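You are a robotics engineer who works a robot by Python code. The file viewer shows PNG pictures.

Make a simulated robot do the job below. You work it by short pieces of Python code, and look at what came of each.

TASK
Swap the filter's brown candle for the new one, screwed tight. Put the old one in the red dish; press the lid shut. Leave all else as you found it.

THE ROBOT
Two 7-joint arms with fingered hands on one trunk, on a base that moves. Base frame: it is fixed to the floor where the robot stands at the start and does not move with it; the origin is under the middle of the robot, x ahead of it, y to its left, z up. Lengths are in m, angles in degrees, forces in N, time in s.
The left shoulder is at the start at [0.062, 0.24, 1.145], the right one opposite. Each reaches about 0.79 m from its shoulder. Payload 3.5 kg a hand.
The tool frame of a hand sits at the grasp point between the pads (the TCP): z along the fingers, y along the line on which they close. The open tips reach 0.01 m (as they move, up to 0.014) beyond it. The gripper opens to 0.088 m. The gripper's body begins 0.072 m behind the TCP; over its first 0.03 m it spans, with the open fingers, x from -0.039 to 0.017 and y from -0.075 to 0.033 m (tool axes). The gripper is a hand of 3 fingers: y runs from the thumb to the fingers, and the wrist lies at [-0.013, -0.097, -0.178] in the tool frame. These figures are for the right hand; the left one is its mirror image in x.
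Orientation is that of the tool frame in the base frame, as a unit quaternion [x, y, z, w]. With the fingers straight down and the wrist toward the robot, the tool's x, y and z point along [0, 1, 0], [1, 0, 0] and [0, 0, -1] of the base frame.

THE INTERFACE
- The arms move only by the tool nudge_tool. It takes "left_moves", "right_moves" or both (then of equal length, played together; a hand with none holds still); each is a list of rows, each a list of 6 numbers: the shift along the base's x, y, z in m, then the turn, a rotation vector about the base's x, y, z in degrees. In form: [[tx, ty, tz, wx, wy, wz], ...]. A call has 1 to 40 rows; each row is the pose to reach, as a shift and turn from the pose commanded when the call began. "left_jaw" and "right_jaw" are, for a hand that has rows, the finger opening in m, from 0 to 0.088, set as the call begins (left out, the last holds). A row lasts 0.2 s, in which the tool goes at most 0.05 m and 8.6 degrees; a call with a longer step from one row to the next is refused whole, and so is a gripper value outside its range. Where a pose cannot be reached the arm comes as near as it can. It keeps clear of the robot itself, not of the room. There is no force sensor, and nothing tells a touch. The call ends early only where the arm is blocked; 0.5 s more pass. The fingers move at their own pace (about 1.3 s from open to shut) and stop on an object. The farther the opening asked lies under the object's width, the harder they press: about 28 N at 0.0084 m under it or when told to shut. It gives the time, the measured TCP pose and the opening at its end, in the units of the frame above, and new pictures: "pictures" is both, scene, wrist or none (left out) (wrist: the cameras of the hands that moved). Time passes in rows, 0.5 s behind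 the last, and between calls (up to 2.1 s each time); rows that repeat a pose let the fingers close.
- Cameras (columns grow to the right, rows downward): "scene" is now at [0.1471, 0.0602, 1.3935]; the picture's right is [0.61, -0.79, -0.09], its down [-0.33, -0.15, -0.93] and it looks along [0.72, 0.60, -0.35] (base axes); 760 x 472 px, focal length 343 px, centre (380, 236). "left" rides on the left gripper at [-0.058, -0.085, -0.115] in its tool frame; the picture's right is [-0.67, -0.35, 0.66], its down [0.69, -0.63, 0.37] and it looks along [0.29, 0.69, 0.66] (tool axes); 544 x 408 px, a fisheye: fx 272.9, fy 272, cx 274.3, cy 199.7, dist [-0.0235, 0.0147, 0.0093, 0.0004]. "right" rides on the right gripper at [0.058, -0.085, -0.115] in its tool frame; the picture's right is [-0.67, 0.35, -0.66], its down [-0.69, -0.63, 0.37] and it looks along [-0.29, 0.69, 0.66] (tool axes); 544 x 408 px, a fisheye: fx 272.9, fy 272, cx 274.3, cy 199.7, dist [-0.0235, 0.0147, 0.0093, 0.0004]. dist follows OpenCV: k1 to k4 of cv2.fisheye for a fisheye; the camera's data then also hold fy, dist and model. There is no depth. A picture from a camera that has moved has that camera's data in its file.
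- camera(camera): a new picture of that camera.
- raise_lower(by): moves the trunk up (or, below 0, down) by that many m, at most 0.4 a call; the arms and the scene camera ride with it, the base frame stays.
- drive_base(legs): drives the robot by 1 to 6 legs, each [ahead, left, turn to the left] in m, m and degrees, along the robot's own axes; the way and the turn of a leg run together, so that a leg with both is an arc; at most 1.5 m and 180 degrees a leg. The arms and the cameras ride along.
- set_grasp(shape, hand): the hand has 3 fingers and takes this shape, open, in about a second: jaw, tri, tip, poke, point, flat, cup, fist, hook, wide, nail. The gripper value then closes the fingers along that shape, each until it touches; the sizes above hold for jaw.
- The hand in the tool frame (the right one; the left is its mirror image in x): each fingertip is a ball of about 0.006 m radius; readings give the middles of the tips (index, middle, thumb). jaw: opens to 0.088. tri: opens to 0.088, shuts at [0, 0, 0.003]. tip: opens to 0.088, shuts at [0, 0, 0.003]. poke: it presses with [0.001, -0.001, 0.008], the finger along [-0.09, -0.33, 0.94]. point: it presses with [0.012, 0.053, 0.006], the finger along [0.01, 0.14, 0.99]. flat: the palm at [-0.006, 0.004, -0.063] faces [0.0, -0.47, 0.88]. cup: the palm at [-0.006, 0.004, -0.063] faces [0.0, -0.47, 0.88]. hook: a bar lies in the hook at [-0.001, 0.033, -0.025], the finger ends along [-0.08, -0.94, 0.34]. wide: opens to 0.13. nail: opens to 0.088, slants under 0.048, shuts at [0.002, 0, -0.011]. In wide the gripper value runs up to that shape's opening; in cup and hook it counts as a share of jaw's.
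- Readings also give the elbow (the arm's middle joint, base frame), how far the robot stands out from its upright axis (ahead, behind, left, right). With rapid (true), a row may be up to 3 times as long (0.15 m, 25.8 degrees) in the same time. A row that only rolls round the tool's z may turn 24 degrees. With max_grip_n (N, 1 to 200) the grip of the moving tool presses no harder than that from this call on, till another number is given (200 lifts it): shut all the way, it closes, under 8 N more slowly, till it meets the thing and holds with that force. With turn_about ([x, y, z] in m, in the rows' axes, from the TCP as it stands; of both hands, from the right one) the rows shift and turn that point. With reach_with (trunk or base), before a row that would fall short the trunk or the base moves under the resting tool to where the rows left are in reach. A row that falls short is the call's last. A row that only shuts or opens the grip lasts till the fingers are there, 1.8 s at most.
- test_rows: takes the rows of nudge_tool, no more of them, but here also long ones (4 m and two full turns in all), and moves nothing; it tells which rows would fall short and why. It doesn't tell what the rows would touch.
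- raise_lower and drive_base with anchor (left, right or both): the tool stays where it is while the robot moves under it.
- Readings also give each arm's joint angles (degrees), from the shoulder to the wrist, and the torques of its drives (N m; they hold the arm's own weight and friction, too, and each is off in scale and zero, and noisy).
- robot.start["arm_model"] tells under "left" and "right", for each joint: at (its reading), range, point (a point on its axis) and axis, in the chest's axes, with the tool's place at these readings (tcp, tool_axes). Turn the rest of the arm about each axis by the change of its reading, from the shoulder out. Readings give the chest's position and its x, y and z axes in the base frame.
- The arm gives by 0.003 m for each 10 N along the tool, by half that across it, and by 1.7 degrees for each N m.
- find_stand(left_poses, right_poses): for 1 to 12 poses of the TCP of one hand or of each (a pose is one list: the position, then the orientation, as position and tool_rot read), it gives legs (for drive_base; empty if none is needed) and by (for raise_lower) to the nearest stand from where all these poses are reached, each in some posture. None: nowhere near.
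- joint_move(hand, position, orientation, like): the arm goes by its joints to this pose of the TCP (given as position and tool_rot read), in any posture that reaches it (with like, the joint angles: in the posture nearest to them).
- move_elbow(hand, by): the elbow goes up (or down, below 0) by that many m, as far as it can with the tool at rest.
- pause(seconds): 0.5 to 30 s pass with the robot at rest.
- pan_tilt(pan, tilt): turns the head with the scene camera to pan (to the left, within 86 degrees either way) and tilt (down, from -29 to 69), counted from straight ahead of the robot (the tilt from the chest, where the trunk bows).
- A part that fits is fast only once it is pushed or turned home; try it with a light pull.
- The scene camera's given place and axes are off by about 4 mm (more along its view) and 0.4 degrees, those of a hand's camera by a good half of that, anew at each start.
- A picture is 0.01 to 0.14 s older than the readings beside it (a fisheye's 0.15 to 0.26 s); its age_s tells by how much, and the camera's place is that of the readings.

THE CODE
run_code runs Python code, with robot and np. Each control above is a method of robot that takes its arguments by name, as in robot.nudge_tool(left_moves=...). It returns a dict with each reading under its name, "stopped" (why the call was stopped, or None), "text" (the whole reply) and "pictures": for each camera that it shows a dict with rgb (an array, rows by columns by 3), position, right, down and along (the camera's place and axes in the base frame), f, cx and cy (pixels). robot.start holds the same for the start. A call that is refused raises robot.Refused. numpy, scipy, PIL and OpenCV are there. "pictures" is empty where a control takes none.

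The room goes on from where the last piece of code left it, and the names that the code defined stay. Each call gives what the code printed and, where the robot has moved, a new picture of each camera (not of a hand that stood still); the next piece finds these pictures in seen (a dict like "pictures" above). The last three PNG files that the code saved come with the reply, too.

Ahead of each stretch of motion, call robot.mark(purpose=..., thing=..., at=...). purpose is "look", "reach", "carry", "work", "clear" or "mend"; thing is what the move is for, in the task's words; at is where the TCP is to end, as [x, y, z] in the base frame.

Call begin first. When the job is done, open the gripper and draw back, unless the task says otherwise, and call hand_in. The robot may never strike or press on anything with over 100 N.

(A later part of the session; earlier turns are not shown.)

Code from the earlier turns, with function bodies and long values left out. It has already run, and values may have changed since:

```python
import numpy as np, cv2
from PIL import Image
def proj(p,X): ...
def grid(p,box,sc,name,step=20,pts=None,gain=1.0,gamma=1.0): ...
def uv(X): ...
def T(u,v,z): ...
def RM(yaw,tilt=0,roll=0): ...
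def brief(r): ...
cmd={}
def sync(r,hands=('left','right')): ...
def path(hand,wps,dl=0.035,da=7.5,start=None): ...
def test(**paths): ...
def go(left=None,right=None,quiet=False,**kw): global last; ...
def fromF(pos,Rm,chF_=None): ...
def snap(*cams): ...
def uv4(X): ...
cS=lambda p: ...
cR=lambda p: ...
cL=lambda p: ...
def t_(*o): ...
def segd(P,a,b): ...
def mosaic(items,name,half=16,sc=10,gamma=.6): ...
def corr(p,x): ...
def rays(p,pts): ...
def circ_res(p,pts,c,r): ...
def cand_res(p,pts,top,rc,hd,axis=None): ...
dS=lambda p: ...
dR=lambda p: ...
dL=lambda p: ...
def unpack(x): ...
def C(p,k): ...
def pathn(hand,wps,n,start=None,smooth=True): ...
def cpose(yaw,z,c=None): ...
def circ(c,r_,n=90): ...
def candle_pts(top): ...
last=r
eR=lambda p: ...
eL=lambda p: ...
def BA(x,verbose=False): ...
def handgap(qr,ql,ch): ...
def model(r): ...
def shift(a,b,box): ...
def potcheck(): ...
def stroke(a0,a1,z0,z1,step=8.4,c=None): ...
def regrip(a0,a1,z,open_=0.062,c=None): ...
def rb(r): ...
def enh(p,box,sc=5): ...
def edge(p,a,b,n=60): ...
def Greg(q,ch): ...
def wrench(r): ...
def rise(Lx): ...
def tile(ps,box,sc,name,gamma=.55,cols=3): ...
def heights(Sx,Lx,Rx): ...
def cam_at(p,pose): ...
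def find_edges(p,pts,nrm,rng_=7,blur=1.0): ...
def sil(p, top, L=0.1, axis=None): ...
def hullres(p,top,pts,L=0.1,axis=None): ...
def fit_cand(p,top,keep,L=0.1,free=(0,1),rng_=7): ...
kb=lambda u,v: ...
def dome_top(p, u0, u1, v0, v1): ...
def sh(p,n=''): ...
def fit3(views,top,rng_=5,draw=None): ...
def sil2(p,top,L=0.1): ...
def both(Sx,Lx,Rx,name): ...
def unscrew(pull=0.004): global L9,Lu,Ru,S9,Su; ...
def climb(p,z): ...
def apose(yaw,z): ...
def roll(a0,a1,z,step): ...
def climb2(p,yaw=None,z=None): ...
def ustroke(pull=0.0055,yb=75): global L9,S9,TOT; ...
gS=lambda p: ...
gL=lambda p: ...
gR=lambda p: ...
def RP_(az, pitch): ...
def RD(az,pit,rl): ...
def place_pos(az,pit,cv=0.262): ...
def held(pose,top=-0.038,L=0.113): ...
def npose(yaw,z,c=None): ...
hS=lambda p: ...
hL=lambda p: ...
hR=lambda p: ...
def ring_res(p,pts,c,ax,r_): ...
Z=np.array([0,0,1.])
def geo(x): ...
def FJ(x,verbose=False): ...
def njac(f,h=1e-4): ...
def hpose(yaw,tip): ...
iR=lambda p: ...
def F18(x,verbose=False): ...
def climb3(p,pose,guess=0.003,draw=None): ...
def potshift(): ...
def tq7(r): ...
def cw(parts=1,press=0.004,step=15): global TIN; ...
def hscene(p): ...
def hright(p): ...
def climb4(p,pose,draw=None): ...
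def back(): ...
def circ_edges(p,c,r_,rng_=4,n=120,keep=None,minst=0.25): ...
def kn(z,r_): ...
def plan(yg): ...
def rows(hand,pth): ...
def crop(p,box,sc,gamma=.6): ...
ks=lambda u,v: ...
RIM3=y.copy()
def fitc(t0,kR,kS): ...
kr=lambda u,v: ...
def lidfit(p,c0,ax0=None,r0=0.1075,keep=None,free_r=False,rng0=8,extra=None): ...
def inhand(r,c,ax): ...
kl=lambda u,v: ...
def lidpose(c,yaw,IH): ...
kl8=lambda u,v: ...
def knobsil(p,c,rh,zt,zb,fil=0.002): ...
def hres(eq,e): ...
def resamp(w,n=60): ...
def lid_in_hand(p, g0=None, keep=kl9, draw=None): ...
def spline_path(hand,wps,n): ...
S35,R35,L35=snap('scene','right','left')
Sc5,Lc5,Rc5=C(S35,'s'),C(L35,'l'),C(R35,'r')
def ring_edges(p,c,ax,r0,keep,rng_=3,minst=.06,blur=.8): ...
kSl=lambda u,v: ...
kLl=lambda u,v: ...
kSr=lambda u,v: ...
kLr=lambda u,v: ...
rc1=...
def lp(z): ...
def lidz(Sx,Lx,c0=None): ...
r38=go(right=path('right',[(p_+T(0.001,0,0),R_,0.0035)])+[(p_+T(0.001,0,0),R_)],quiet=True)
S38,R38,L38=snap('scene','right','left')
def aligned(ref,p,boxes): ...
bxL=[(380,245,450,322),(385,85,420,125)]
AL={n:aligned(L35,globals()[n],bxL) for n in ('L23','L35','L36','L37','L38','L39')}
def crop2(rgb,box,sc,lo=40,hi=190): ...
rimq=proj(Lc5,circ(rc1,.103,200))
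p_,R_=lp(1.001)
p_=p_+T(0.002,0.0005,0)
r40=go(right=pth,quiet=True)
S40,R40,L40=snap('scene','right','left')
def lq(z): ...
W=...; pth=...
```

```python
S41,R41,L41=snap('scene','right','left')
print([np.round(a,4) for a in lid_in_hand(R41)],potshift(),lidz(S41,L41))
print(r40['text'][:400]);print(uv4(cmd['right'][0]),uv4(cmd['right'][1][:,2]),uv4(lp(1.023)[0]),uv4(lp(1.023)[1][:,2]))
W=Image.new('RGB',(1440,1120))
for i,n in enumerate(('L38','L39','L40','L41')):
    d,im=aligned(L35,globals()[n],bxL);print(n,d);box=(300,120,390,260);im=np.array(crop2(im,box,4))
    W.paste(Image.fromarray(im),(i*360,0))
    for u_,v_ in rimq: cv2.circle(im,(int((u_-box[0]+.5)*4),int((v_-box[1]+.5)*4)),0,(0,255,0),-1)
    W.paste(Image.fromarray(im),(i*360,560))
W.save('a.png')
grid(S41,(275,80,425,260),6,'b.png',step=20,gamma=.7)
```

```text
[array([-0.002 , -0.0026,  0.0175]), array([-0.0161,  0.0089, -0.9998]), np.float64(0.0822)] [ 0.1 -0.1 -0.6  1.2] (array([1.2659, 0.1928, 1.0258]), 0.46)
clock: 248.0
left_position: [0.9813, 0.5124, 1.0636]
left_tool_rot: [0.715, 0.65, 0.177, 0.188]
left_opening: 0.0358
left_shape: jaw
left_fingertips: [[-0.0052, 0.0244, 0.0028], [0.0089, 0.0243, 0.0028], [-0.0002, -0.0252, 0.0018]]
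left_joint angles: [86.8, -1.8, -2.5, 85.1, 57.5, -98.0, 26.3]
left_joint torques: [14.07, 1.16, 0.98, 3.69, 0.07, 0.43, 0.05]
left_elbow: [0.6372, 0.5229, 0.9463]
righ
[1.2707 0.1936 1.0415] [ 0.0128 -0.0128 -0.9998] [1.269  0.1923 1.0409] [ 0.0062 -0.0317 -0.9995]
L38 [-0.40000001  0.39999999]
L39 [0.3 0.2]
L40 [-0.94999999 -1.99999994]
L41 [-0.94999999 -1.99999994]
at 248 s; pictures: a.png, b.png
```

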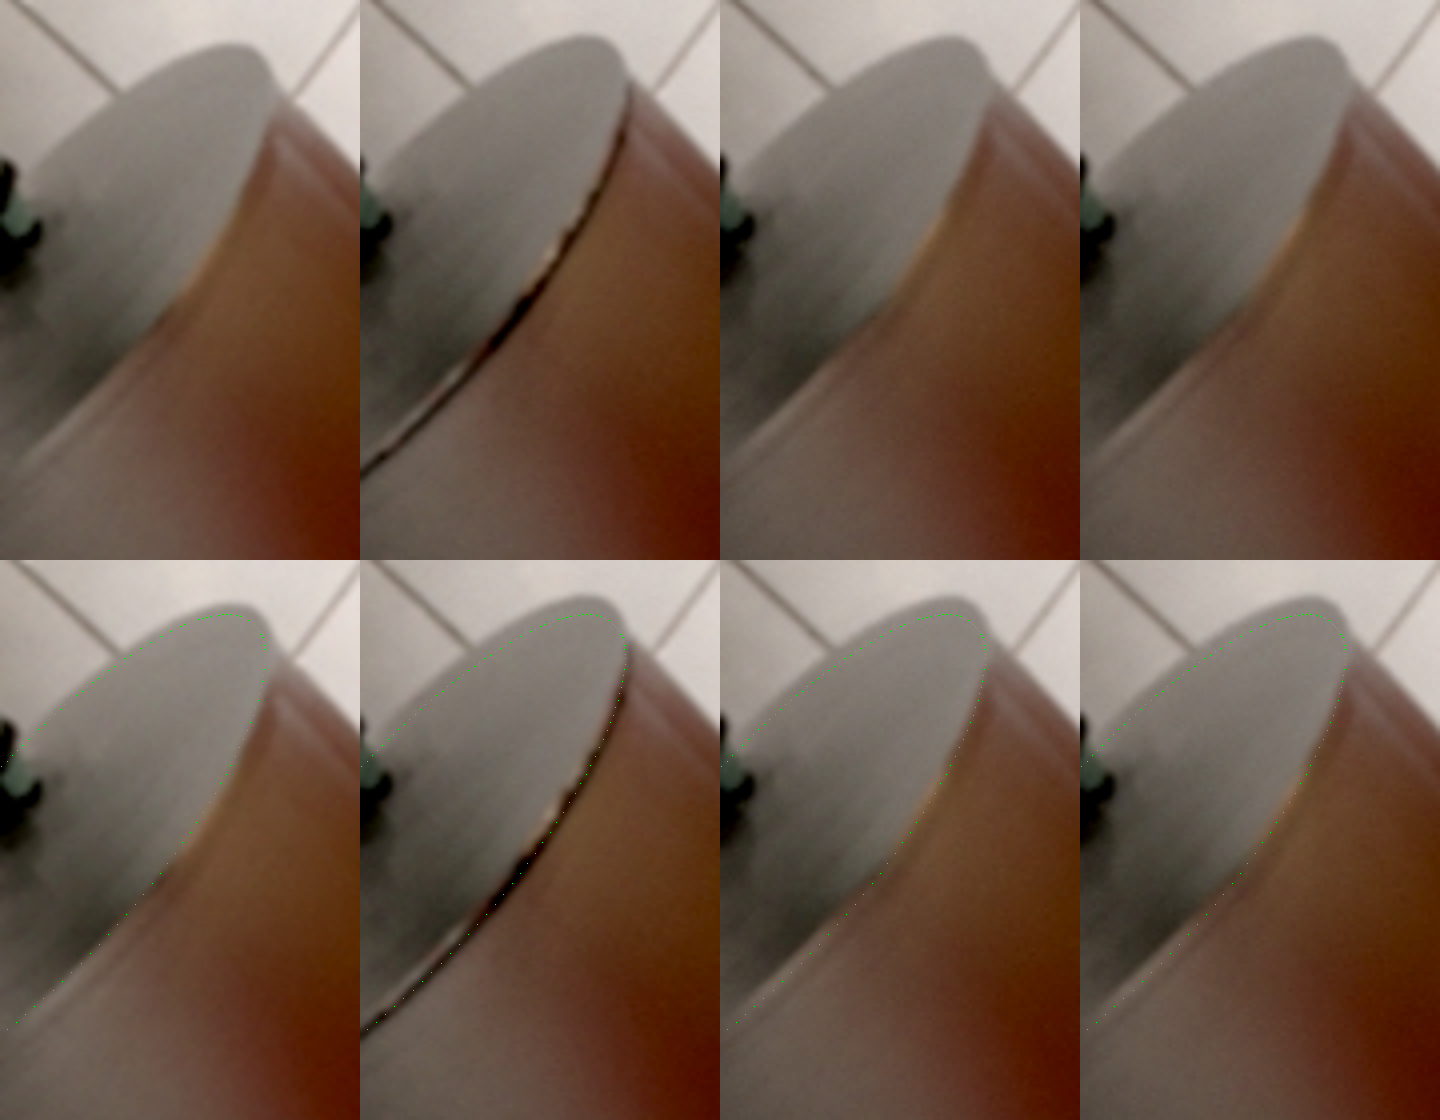

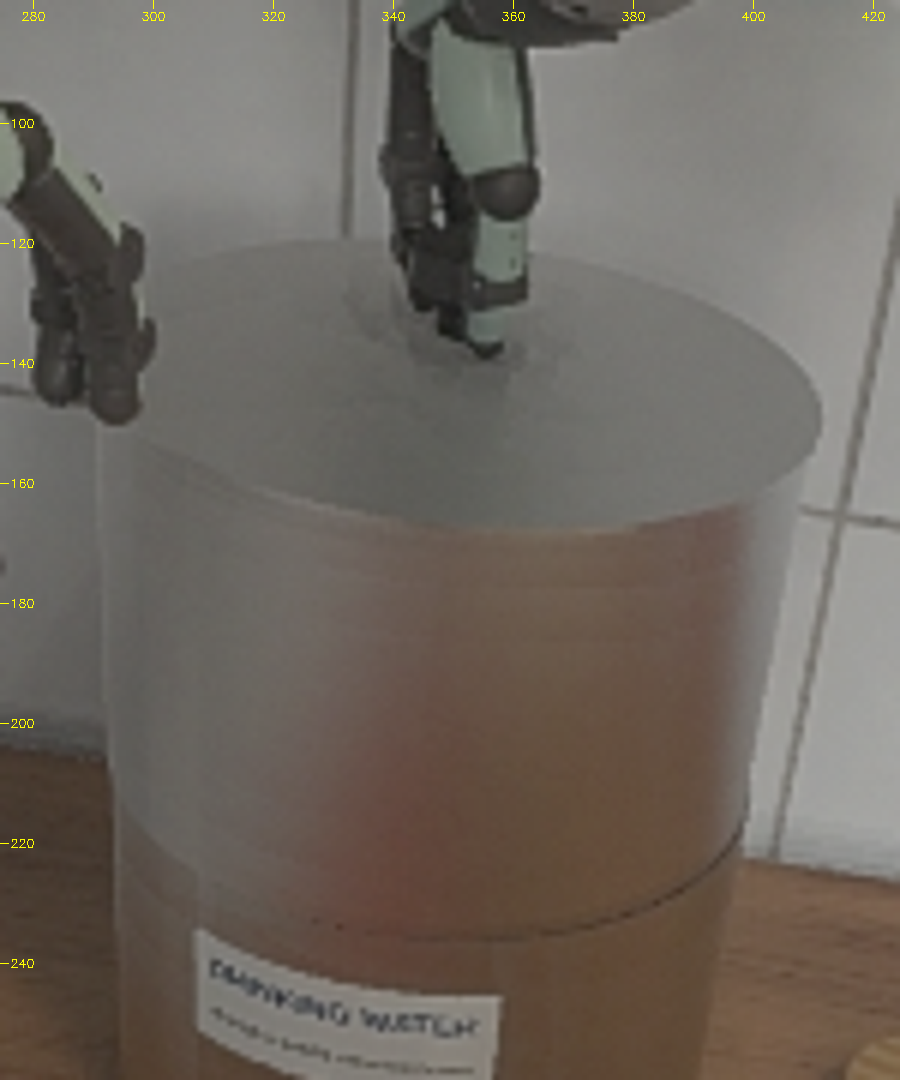

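```python
def ecc(a,b,box):
    x0,y0,x1,y1=box;A=cv2.GaussianBlur(cv2.cvtColor(a['rgb'],cv2.COLOR_RGB2GRAY).astype(np.float32),(0,0),.8);B=cv2.GaussianBlur(cv2.cvtColor(b['rgb'],cv2.COLOR_RGB2GRAY).astype(np.float32),(0,0),.8)
    M=np.float32([[1,0,x0],[0,1,y0]]);cc,M=cv2.findTransformECC(A[y0:y1,x0:x1],B,M,cv2.MOTION_TRANSLATION,(3,100,1e-6),None,1);return np.round(M[:,2]-[x0,y0],2)
def gapdark(p,ref=None):
    # darkest value across the near seam, relative to its surroundings
    G_=cv2.GaussianBlur(cv2.cvtColor(p['rgb'],cv2.COLOR_RGB2GRAY).astype(np.float32),(0,0),.5);out=[]
    for u_,v_ in rimq:
        if 285<u_<360 and v_>195+(345-u_)*.55-12 and v_>170:
            t=np.arange(-7,7.01,.5);pr=cv2.remap(G_,(u_+t*.72).astype(np.float32)[None],(v_+t*.69).astype(np.float32)[None],cv2.INTER_LINEAR)[0];out.append(pr.min()/np.median(pr))
    return round(float(np.median(out)),3)
def probe(Lx,Sx,Rx,Lr,Sr):
    print('  L lid tip',ecc(Lr,Lx,(335,122,364,146)),'wall',ecc(Lr,Lx,(385,85,420,125)),'seam',ecc(Lr,Lx,(405,185,436,230)),'label',ecc(Lr,Lx,(380,245,450,322)),'| S lid',ecc(Sr,Sx,(385,122,416,156)),'wall',ecc(Sr,Sx,(405,150,440,180)),'label',ecc(Sr,Sx,(305,232,362,266)),'gap',gapdark(Lx),'inhand',np.round(lid_in_hand(Rx)[0],4))
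print({n:gapdark(globals()[n]) for n in ('L36','L37','L38','L39','L41')})
B0=cmd['right']
robot.mark(purpose='work',thing='lid',at=[float(a) for a in B0[0]+Z*0.004])
PR=[]
for dz in (0.0018,0.003):
    r=go(right=[(B0[0]+Z*dz,B0[1])]*2,quiet=True);rb(r);wrench(r);Sx,Rx,Lx=snap('scene','right','left');PR.append((dz,r,Sx,Rx,Lx));probe(Lx,Sx,Rx,L41,S41)
    if gapdark(Lx)<gapdark(L41)-0.05: break
```

```text
{'L36': 0.843, 'L37': 0.887, 'L38': 0.87, 'L39': 0.722, 'L41': 0.949}
t 248.5 None [1.2708 0.1939 1.0417] err [ 0.0001  0.0003 -0.0016] yaw 26.9 open 0.019 tq [16.8, 6.94, 5.76, -2.95, -1.15, 0.11, -0.04] el [ 0.976 -0.05   1.15 ]
  hand exerts F(u,v,z) [ 3.5 -2.9 -0.2] M [ 0.27 -0.13 -0.02] dt [-1.31  2.76  0.34 -1.37 -0.86 -0.13  0.03]
  L lid tip [1.03 2.75] wall [0.81 1.6 ] seam [0.5  1.34] label [0.94 1.51] | S lid [0.09 0.94] wall [0.07 0.68] label [0.16 0.63] gap 0.904 inhand [-0.0022 -0.0024  0.0178]
t 249.0 None [1.271  0.194  1.0418] err [ 0.0003  0.0004 -0.0027] yaw 27.0 open 0.0189 tq [18.6, 6.05, 6.2, -3.2, -1.18, 0.3, 0.03] el [ 0.975 -0.049  1.15 ]
  hand exerts F(u,v,z) [ 4.5 -0.5  2.7] M [-0.14  0.08 -0.21] dt [ 0.47  1.87  0.81 -1.62 -0.89  0.06  0.09]
  L lid tip [1.09 2.67] wall [0.82 1.57] seam [0.49 1.34] label [0.95 1.51] | S lid [-0.01  0.94] wall [-0.02  0.78] label [0.18 0.77] gap 0.912 inhand [-0.0021 -0.0027  0.0179]
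at 249 s; pictures: scene
```

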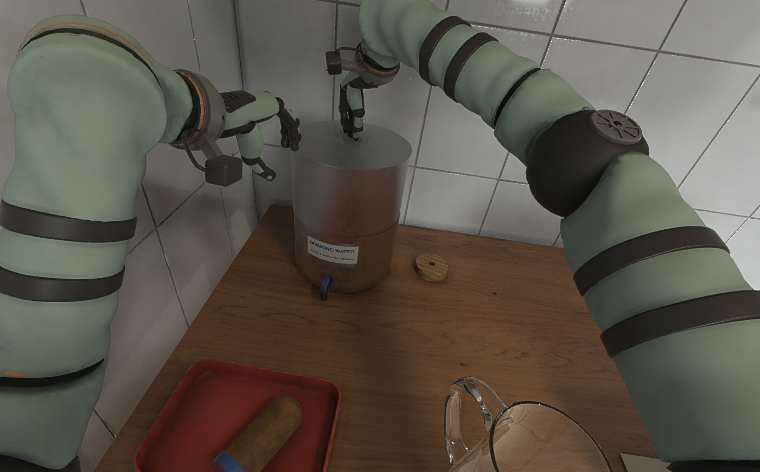

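```python
Sref,Lref=PR[-1][2],PR[-1][4]
for dz in (0.0041,0.0052):
    r=go(right=[(B0[0]+Z*dz,B0[1])]*2,quiet=True);rb(r);wrench(r);Sx,Rx,Lx=snap('scene','right','left');PR.append((dz,r,Sx,Rx,Lx));probe(Lx,Sx,Rx,Lref,Sref)
    d=ecc(Lref,Lx,(335,122,364,146))-ecc(Lref,Lx,(385,85,420,125))
    if np.hypot(*d)>0.35: print('lid moved',d);break
```

```text
t 249.5 None [1.2708 0.1945 1.0428] err [ 0.0001  0.0009 -0.0028] yaw 27.0 open 0.0188 tq [19.48, 6.87, 6.71, -3.03, -1.23, 0.4, 0.03] el [ 0.975 -0.049  1.15 ]
  hand exerts F(u,v,z) [ 3.2 -1.8  3.9] M [ 0.08 -0.15 -0.16] dt [ 1.36  2.7   1.35 -1.46 -0.94  0.16  0.09]
  L lid tip [-0.18 -0.28] wall [-0.08 -0.13] seam [-0.05 -0.12] label [-0.07  0.01] | S lid [ 0.17 -0.09] wall [ 0.12 -0.03] label [-0.01  0.  ] gap 0.921 inhand [-0.002  -0.0027  0.018 ]
t 250.0 None [1.2711 0.1929 1.0426] err [ 0.0003 -0.0007 -0.0041] yaw 27.0 open 0.0186 tq [20.79, 7.31, 6.99, -2.82, -1.17, 0.49, 0.02] el [ 0.977 -0.046  1.148]
  hand exerts F(u,v,z) [ 1.8 -2.5  5.6] M [ 0.2  -0.28 -0.11] dt [ 2.66  3.14  1.66 -1.27 -0.88  0.25  0.08]
  L lid tip [-0.18 -0.33] wall [-0.12 -0.17] seam [-0.04 -0.14] label [-0.06 -0.01] | S lid [ 0.34 -0.13] wall [ 0.16 -0.05] label [0.02 0.03] gap 0.917 inhand [-0.0019 -0.0027  0.018 ]
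at 250 s; pictures: scene
```

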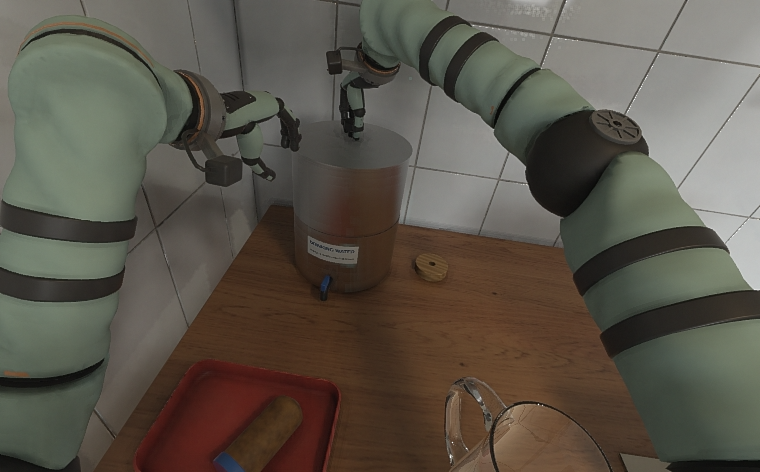

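```python
END=T(1.215,0.125,1.115)
robot.mark(purpose='clear',thing='lid',at=[float(a) for a in END])
ps=(B0[0]+Z*0.0012,B0[1])
r42=go(right=[ps]*3,right_jaw=0.066,quiet=True);rb(r42);print(r42['right_fingertips']);wrench(r42)
tips=np.array(r42['right_fingertips'])
if tips[:2,1].min()>0.029 and tips[2,1]<-0.029:
    pth=path('right',[(B0[0]+Z*0.012,B0[1],0.012),(B0[0]+Z*0.04+T(-0.004,-0.004,0),RM(26),0.03),(T(1.25,0.17,1.103),RM(25),0.04),(END,RM(22),0.035)])
    t=test(right=pth)
    if 'every row is in reach' in t['text']:
        r43=go(right=pth)
        S43,R43,L43=snap('scene','right','left');probe(L43,S43,R41,Lref,Sref);print(lidz(S43,L43))
        grid(S43,(275,80,425,305),4.5,'a.png',step=20,gamma=.7)
        grid(L43,(220,90,480,350),4,'b.png',step=20,gamma=.7)
```

```text
t 251.1 None [1.2701 0.1949 1.0421] err [-0.0006  0.0013 -0.0006] yaw 26.9 open 0.0403 tq [13.57, 4.24, 4.54, -1.47, -0.41, -0.15, -0.03] el [ 0.976 -0.047  1.147]
[[0.0043, 0.0264, 0.003], [-0.0096, 0.0285, 0.0025], [-0.0001, -0.0304, 0.0028]]
  hand exerts F(u,v,z) [ 0.9 -1.  -6.4] M [ 0.19 -0.12 -0.05] dt [-4.56  0.05 -0.83  0.08 -0.12 -0.39  0.04]
at 251 s; pictures: scene, right
```

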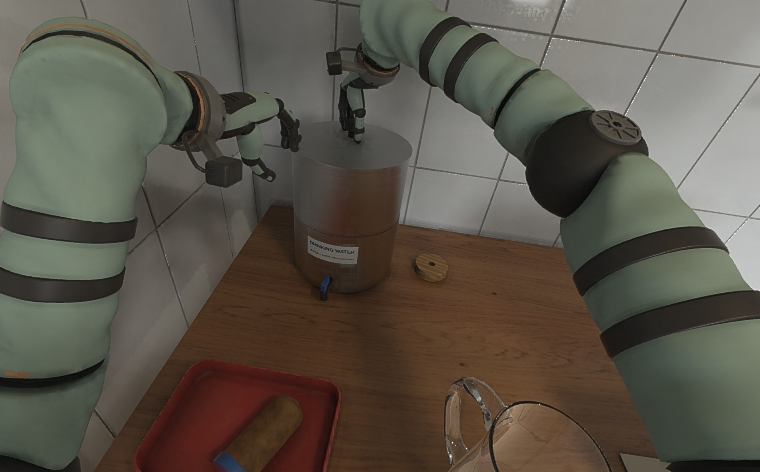

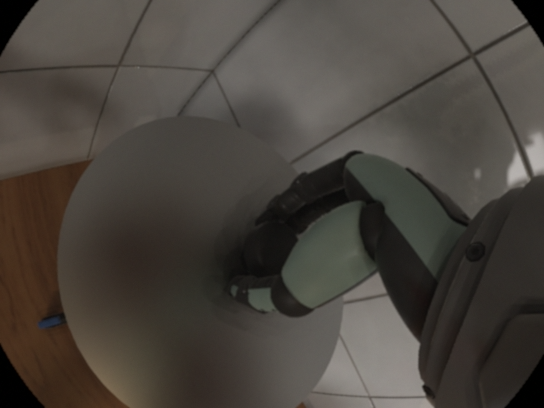

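```python
pth=[(B0[0]+Z*0.005,B0[1]),(B0[0]+Z*0.011,B0[1])]
pth+=path('right',[(B0[0]+Z*0.045+T(-0.002,-0.002,0),RM(26),0.018),(T(1.25,0.17,1.105),RM(25),0.04),(END,RM(22),0.035)],start=pth[-1])
t=test(right=pth)
if 'every row is in reach' in t['text']:
    r43=go(right=pth)
    S43,R43,L43=snap('scene','right','left');probe(L43,S43,R41,Lref,Sref);print(lidz(S43,L43))
    grid(S43,(275,80,425,305),4.5,'a.png',step=20,gamma=.7)
    grid(L43,(220,90,480,350),4,'b.png',step=20,gamma=.7)
```

```text
TEST {'right': 7} every row is in reach
t 253.7 stopped None
left uv [1.0775 0.2544 1.0639] yaw -19.8 z [ 0.473 -0.16  -0.867] open 0.0358 q [86.2, -1.9, -2.6, 85.5, 57.5, -98.1, 26.3] el [0.744 0.354 0.944] tq [14.31, 1.7, 1.48, 3.51, 0.05, 0.45, 0.0]
    clear {'wallL': (0.036, 'el')}
right uv [1.2165 0.1241 1.1131] yaw 22.3 z [-0.001 -0.004 -1.   ] open 0.0674 q [127.7, 67.3, -84.7, 65.1, 117.6, -93.9, 62.0] el [ 0.961 -0.136  1.192] tq [14.34, 1.7, 7.52, -2.9, -0.44, -0.05, -0.05]
    clear {'jug': (0.042, 'sh')}
base [0.477 0.039 0.   ] 29.8 chest [0.4951, 0.1981, 1.0409] [0.744, 0.26, 0.313, 0.464]
  L lid tip [-0.64 -0.71] wall [-0.29 -0.26] seam [-0.23 -0.43] label [-0.13 -0.17] | S lid [0.18 1.8 ] wall [-0.32  0.85] label [-0.25  1.04] gap 0.956 inhand [-0.002  -0.0026  0.0175]
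(array([1.268 , 0.1922, 1.0239]), 0.12)
at 254 s; pictures: scene, right, a.png, b.png
```

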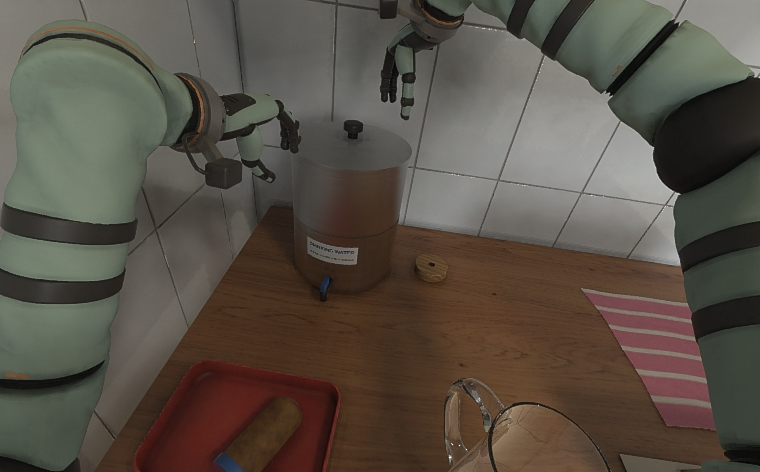

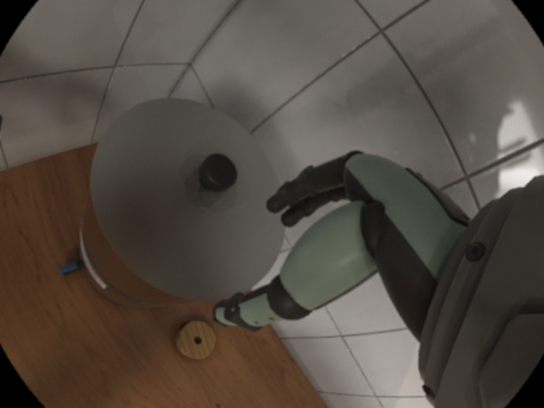

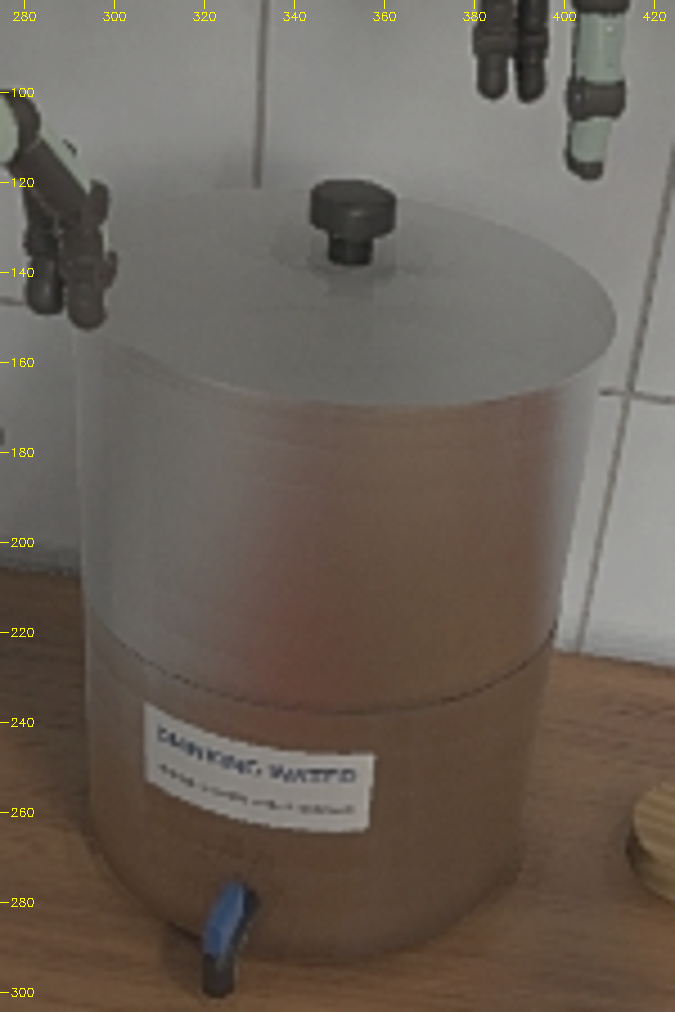

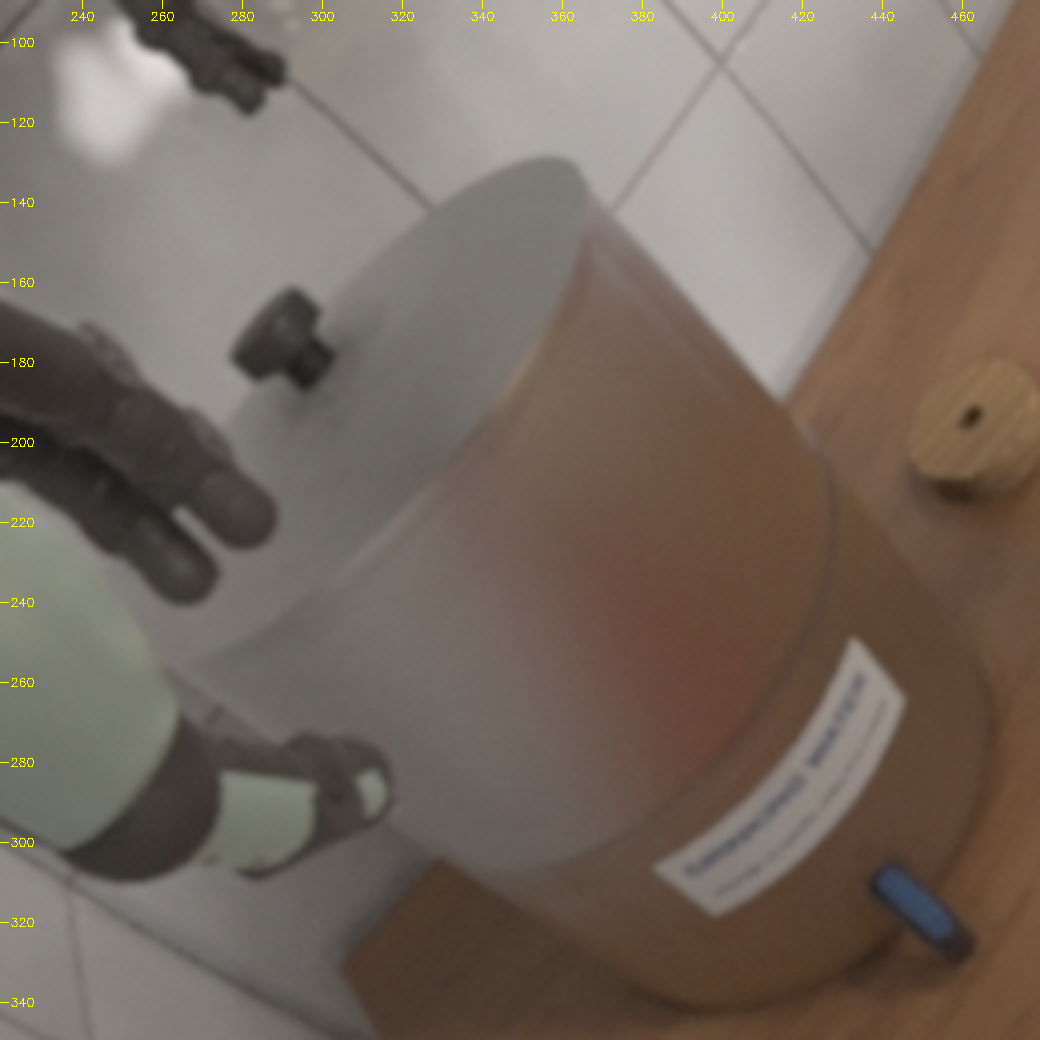

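```python
b=last['robot x, y, heading'];hd=np.radians(b[2]);mv=-0.12*np.array([np.cos(hd),np.sin(hd),0])
robot.mark(purpose='clear',thing='filter',at=[float(a) for a in np.array(last['right_position'])+mv])
r44=robot.drive_base(legs=[[-0.12,0,0]]);last=r44;sync(r44);brief(r44)
S44,R44,L44=snap('scene','right','left')
Image.fromarray(S44['rgb']).resize((1520,944),Image.BICUBIC).save('a.png')
Image.fromarray(R44['rgb']).resize((1088,816),Image.BICUBIC).save('b.png')
Image.fromarray(L44['rgb']).resize((1088,816),Image.BICUBIC).save('c.png')
```

```text
t 255.6 stopped None
left uv [0.9722 0.1945 1.0634] yaw -19.8 z [ 0.473 -0.16  -0.867] open 0.0358 q [86.2, -1.9, -2.6, 85.4, 57.5, -98.0, 26.2] el [0.64  0.292 0.942] tq [15.23, 1.81, 1.55, 3.52, 0.12, 0.41, 0.09]
    clear {}
right uv [1.1113 0.0632 1.1131] yaw 22.2 z [-0.003 -0.003 -1.   ] open 0.0674 q [127.7, 67.2, -84.7, 65.1, 117.6, -93.9, 61.9] el [ 0.854 -0.196  1.193] tq [15.03, 1.94, 7.58, -2.15, -0.32, -0.23, 0.03]
    clear {}
base [ 0.372 -0.017  0.   ] 29.6 chest [0.4074, 0.1135, 1.0402] [0.744, 0.251, 0.313, 0.464]
at 256 s; pictures: scene, right, left, a.png, b.png, c.png
```

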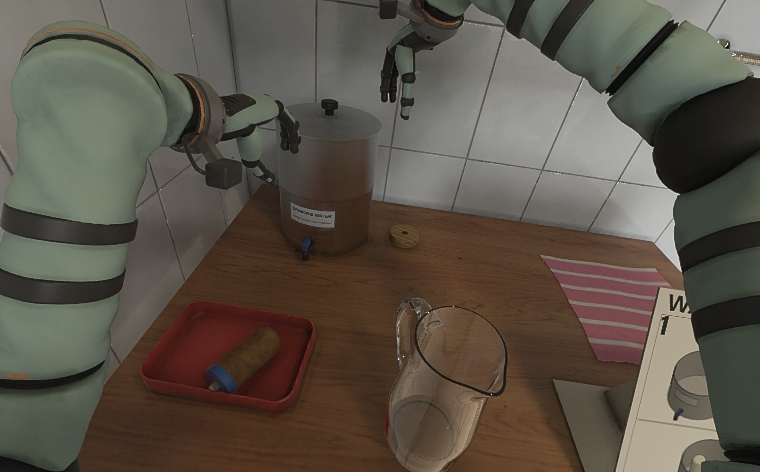

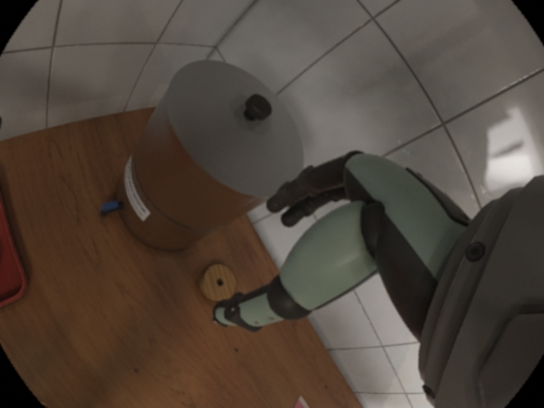

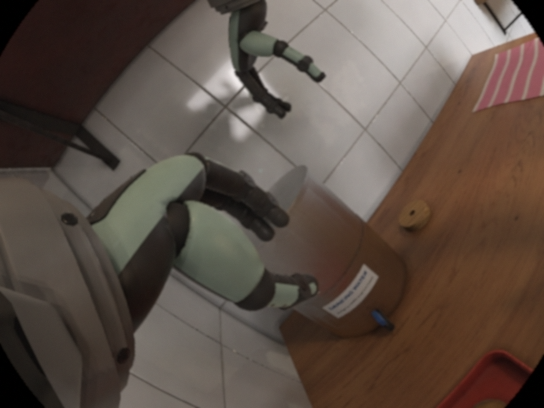

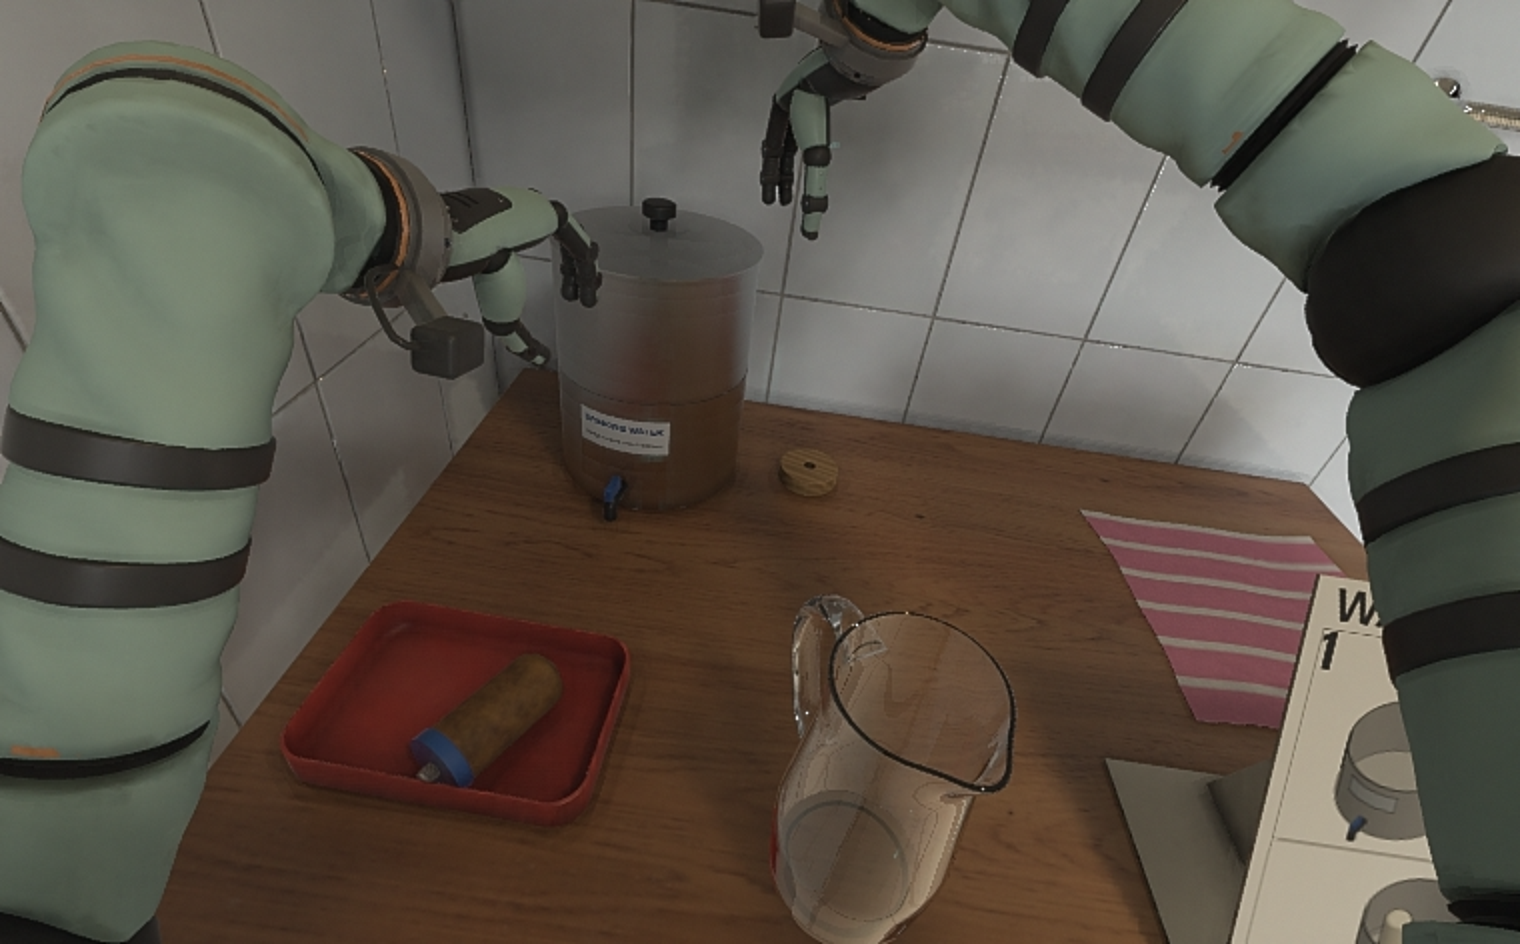

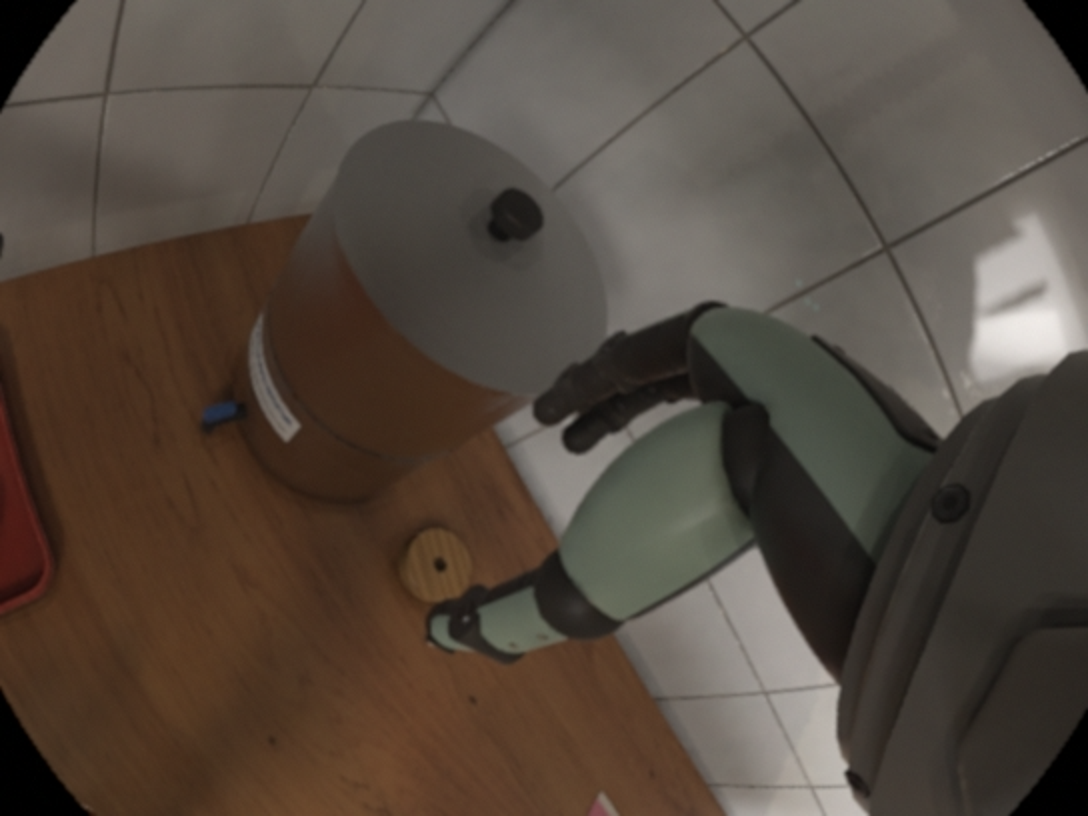

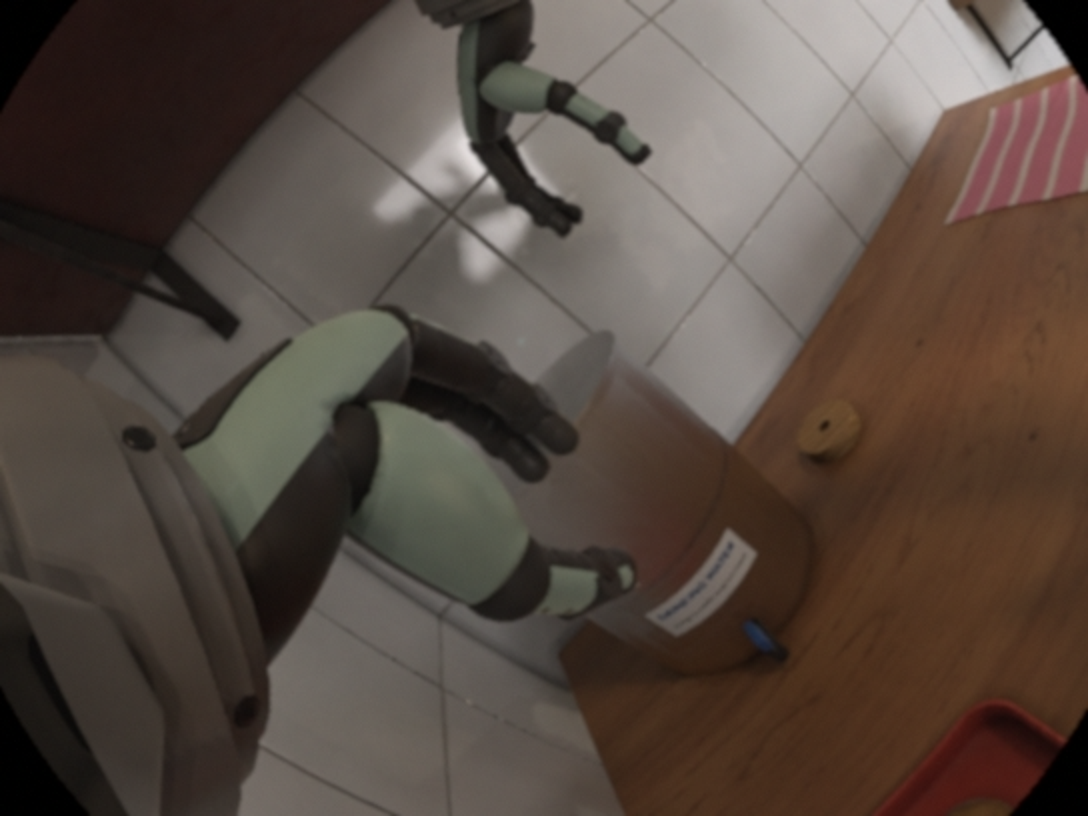

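```python
kR=lambda u,v:(v<185 and u<278) or (v>270 and u<235 and u>175)
c,ax,res,obs=lidfit(C(R43,'r'),T(1.269,0.192,1.023),keep=kR,extra=[(C(S43,'s'),lambda u,v:u>368)],rng0=4)
print('lid',uv4(c),'tilt deg',np.degrees(np.arccos(ax[2])).round(2),res,'rim was',uv4(RIM3[:3]))
Sf=C(S44,'s')
P=np.vstack([[T(0.894,-0.272,1.012)],circ(T(0.822,-0.043,0.958),0.058,40),[T(1.271,-0.005,0.77)],[T(0.897,0.247,0.76)]])
grid(Sf,(100,160,760,472),2.2,'a.png',step=40,gamma=.7,pts=proj(Sf,P));print(proj(Sf,P[:1]))
```

```text
lid [1.2723 0.1919 1.0238] tilt deg 0.99 0.2021389408978519 rim was [1.2699 0.1919 1.0219]
[[658.80026507 288.44036824]]
at 256 s; pictures: a.png
```

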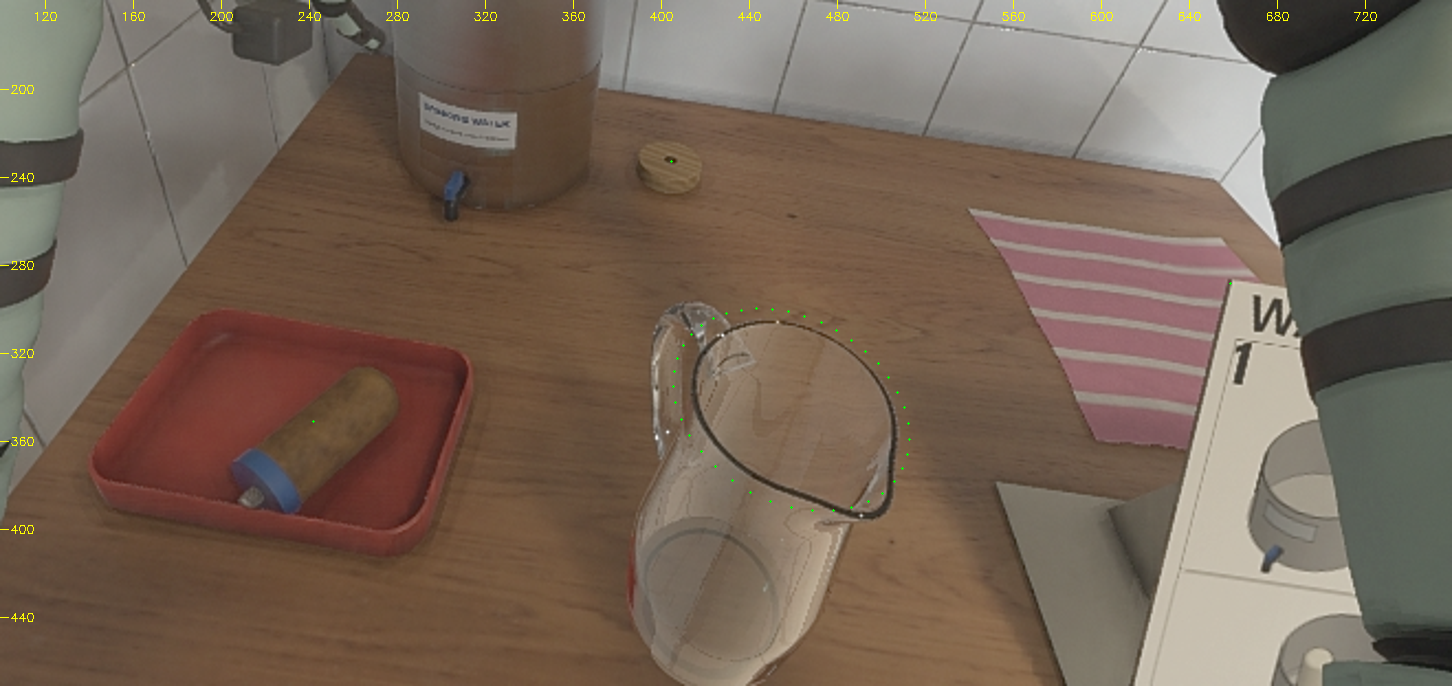

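Request:
hand_in()

```text
Handed in.
```

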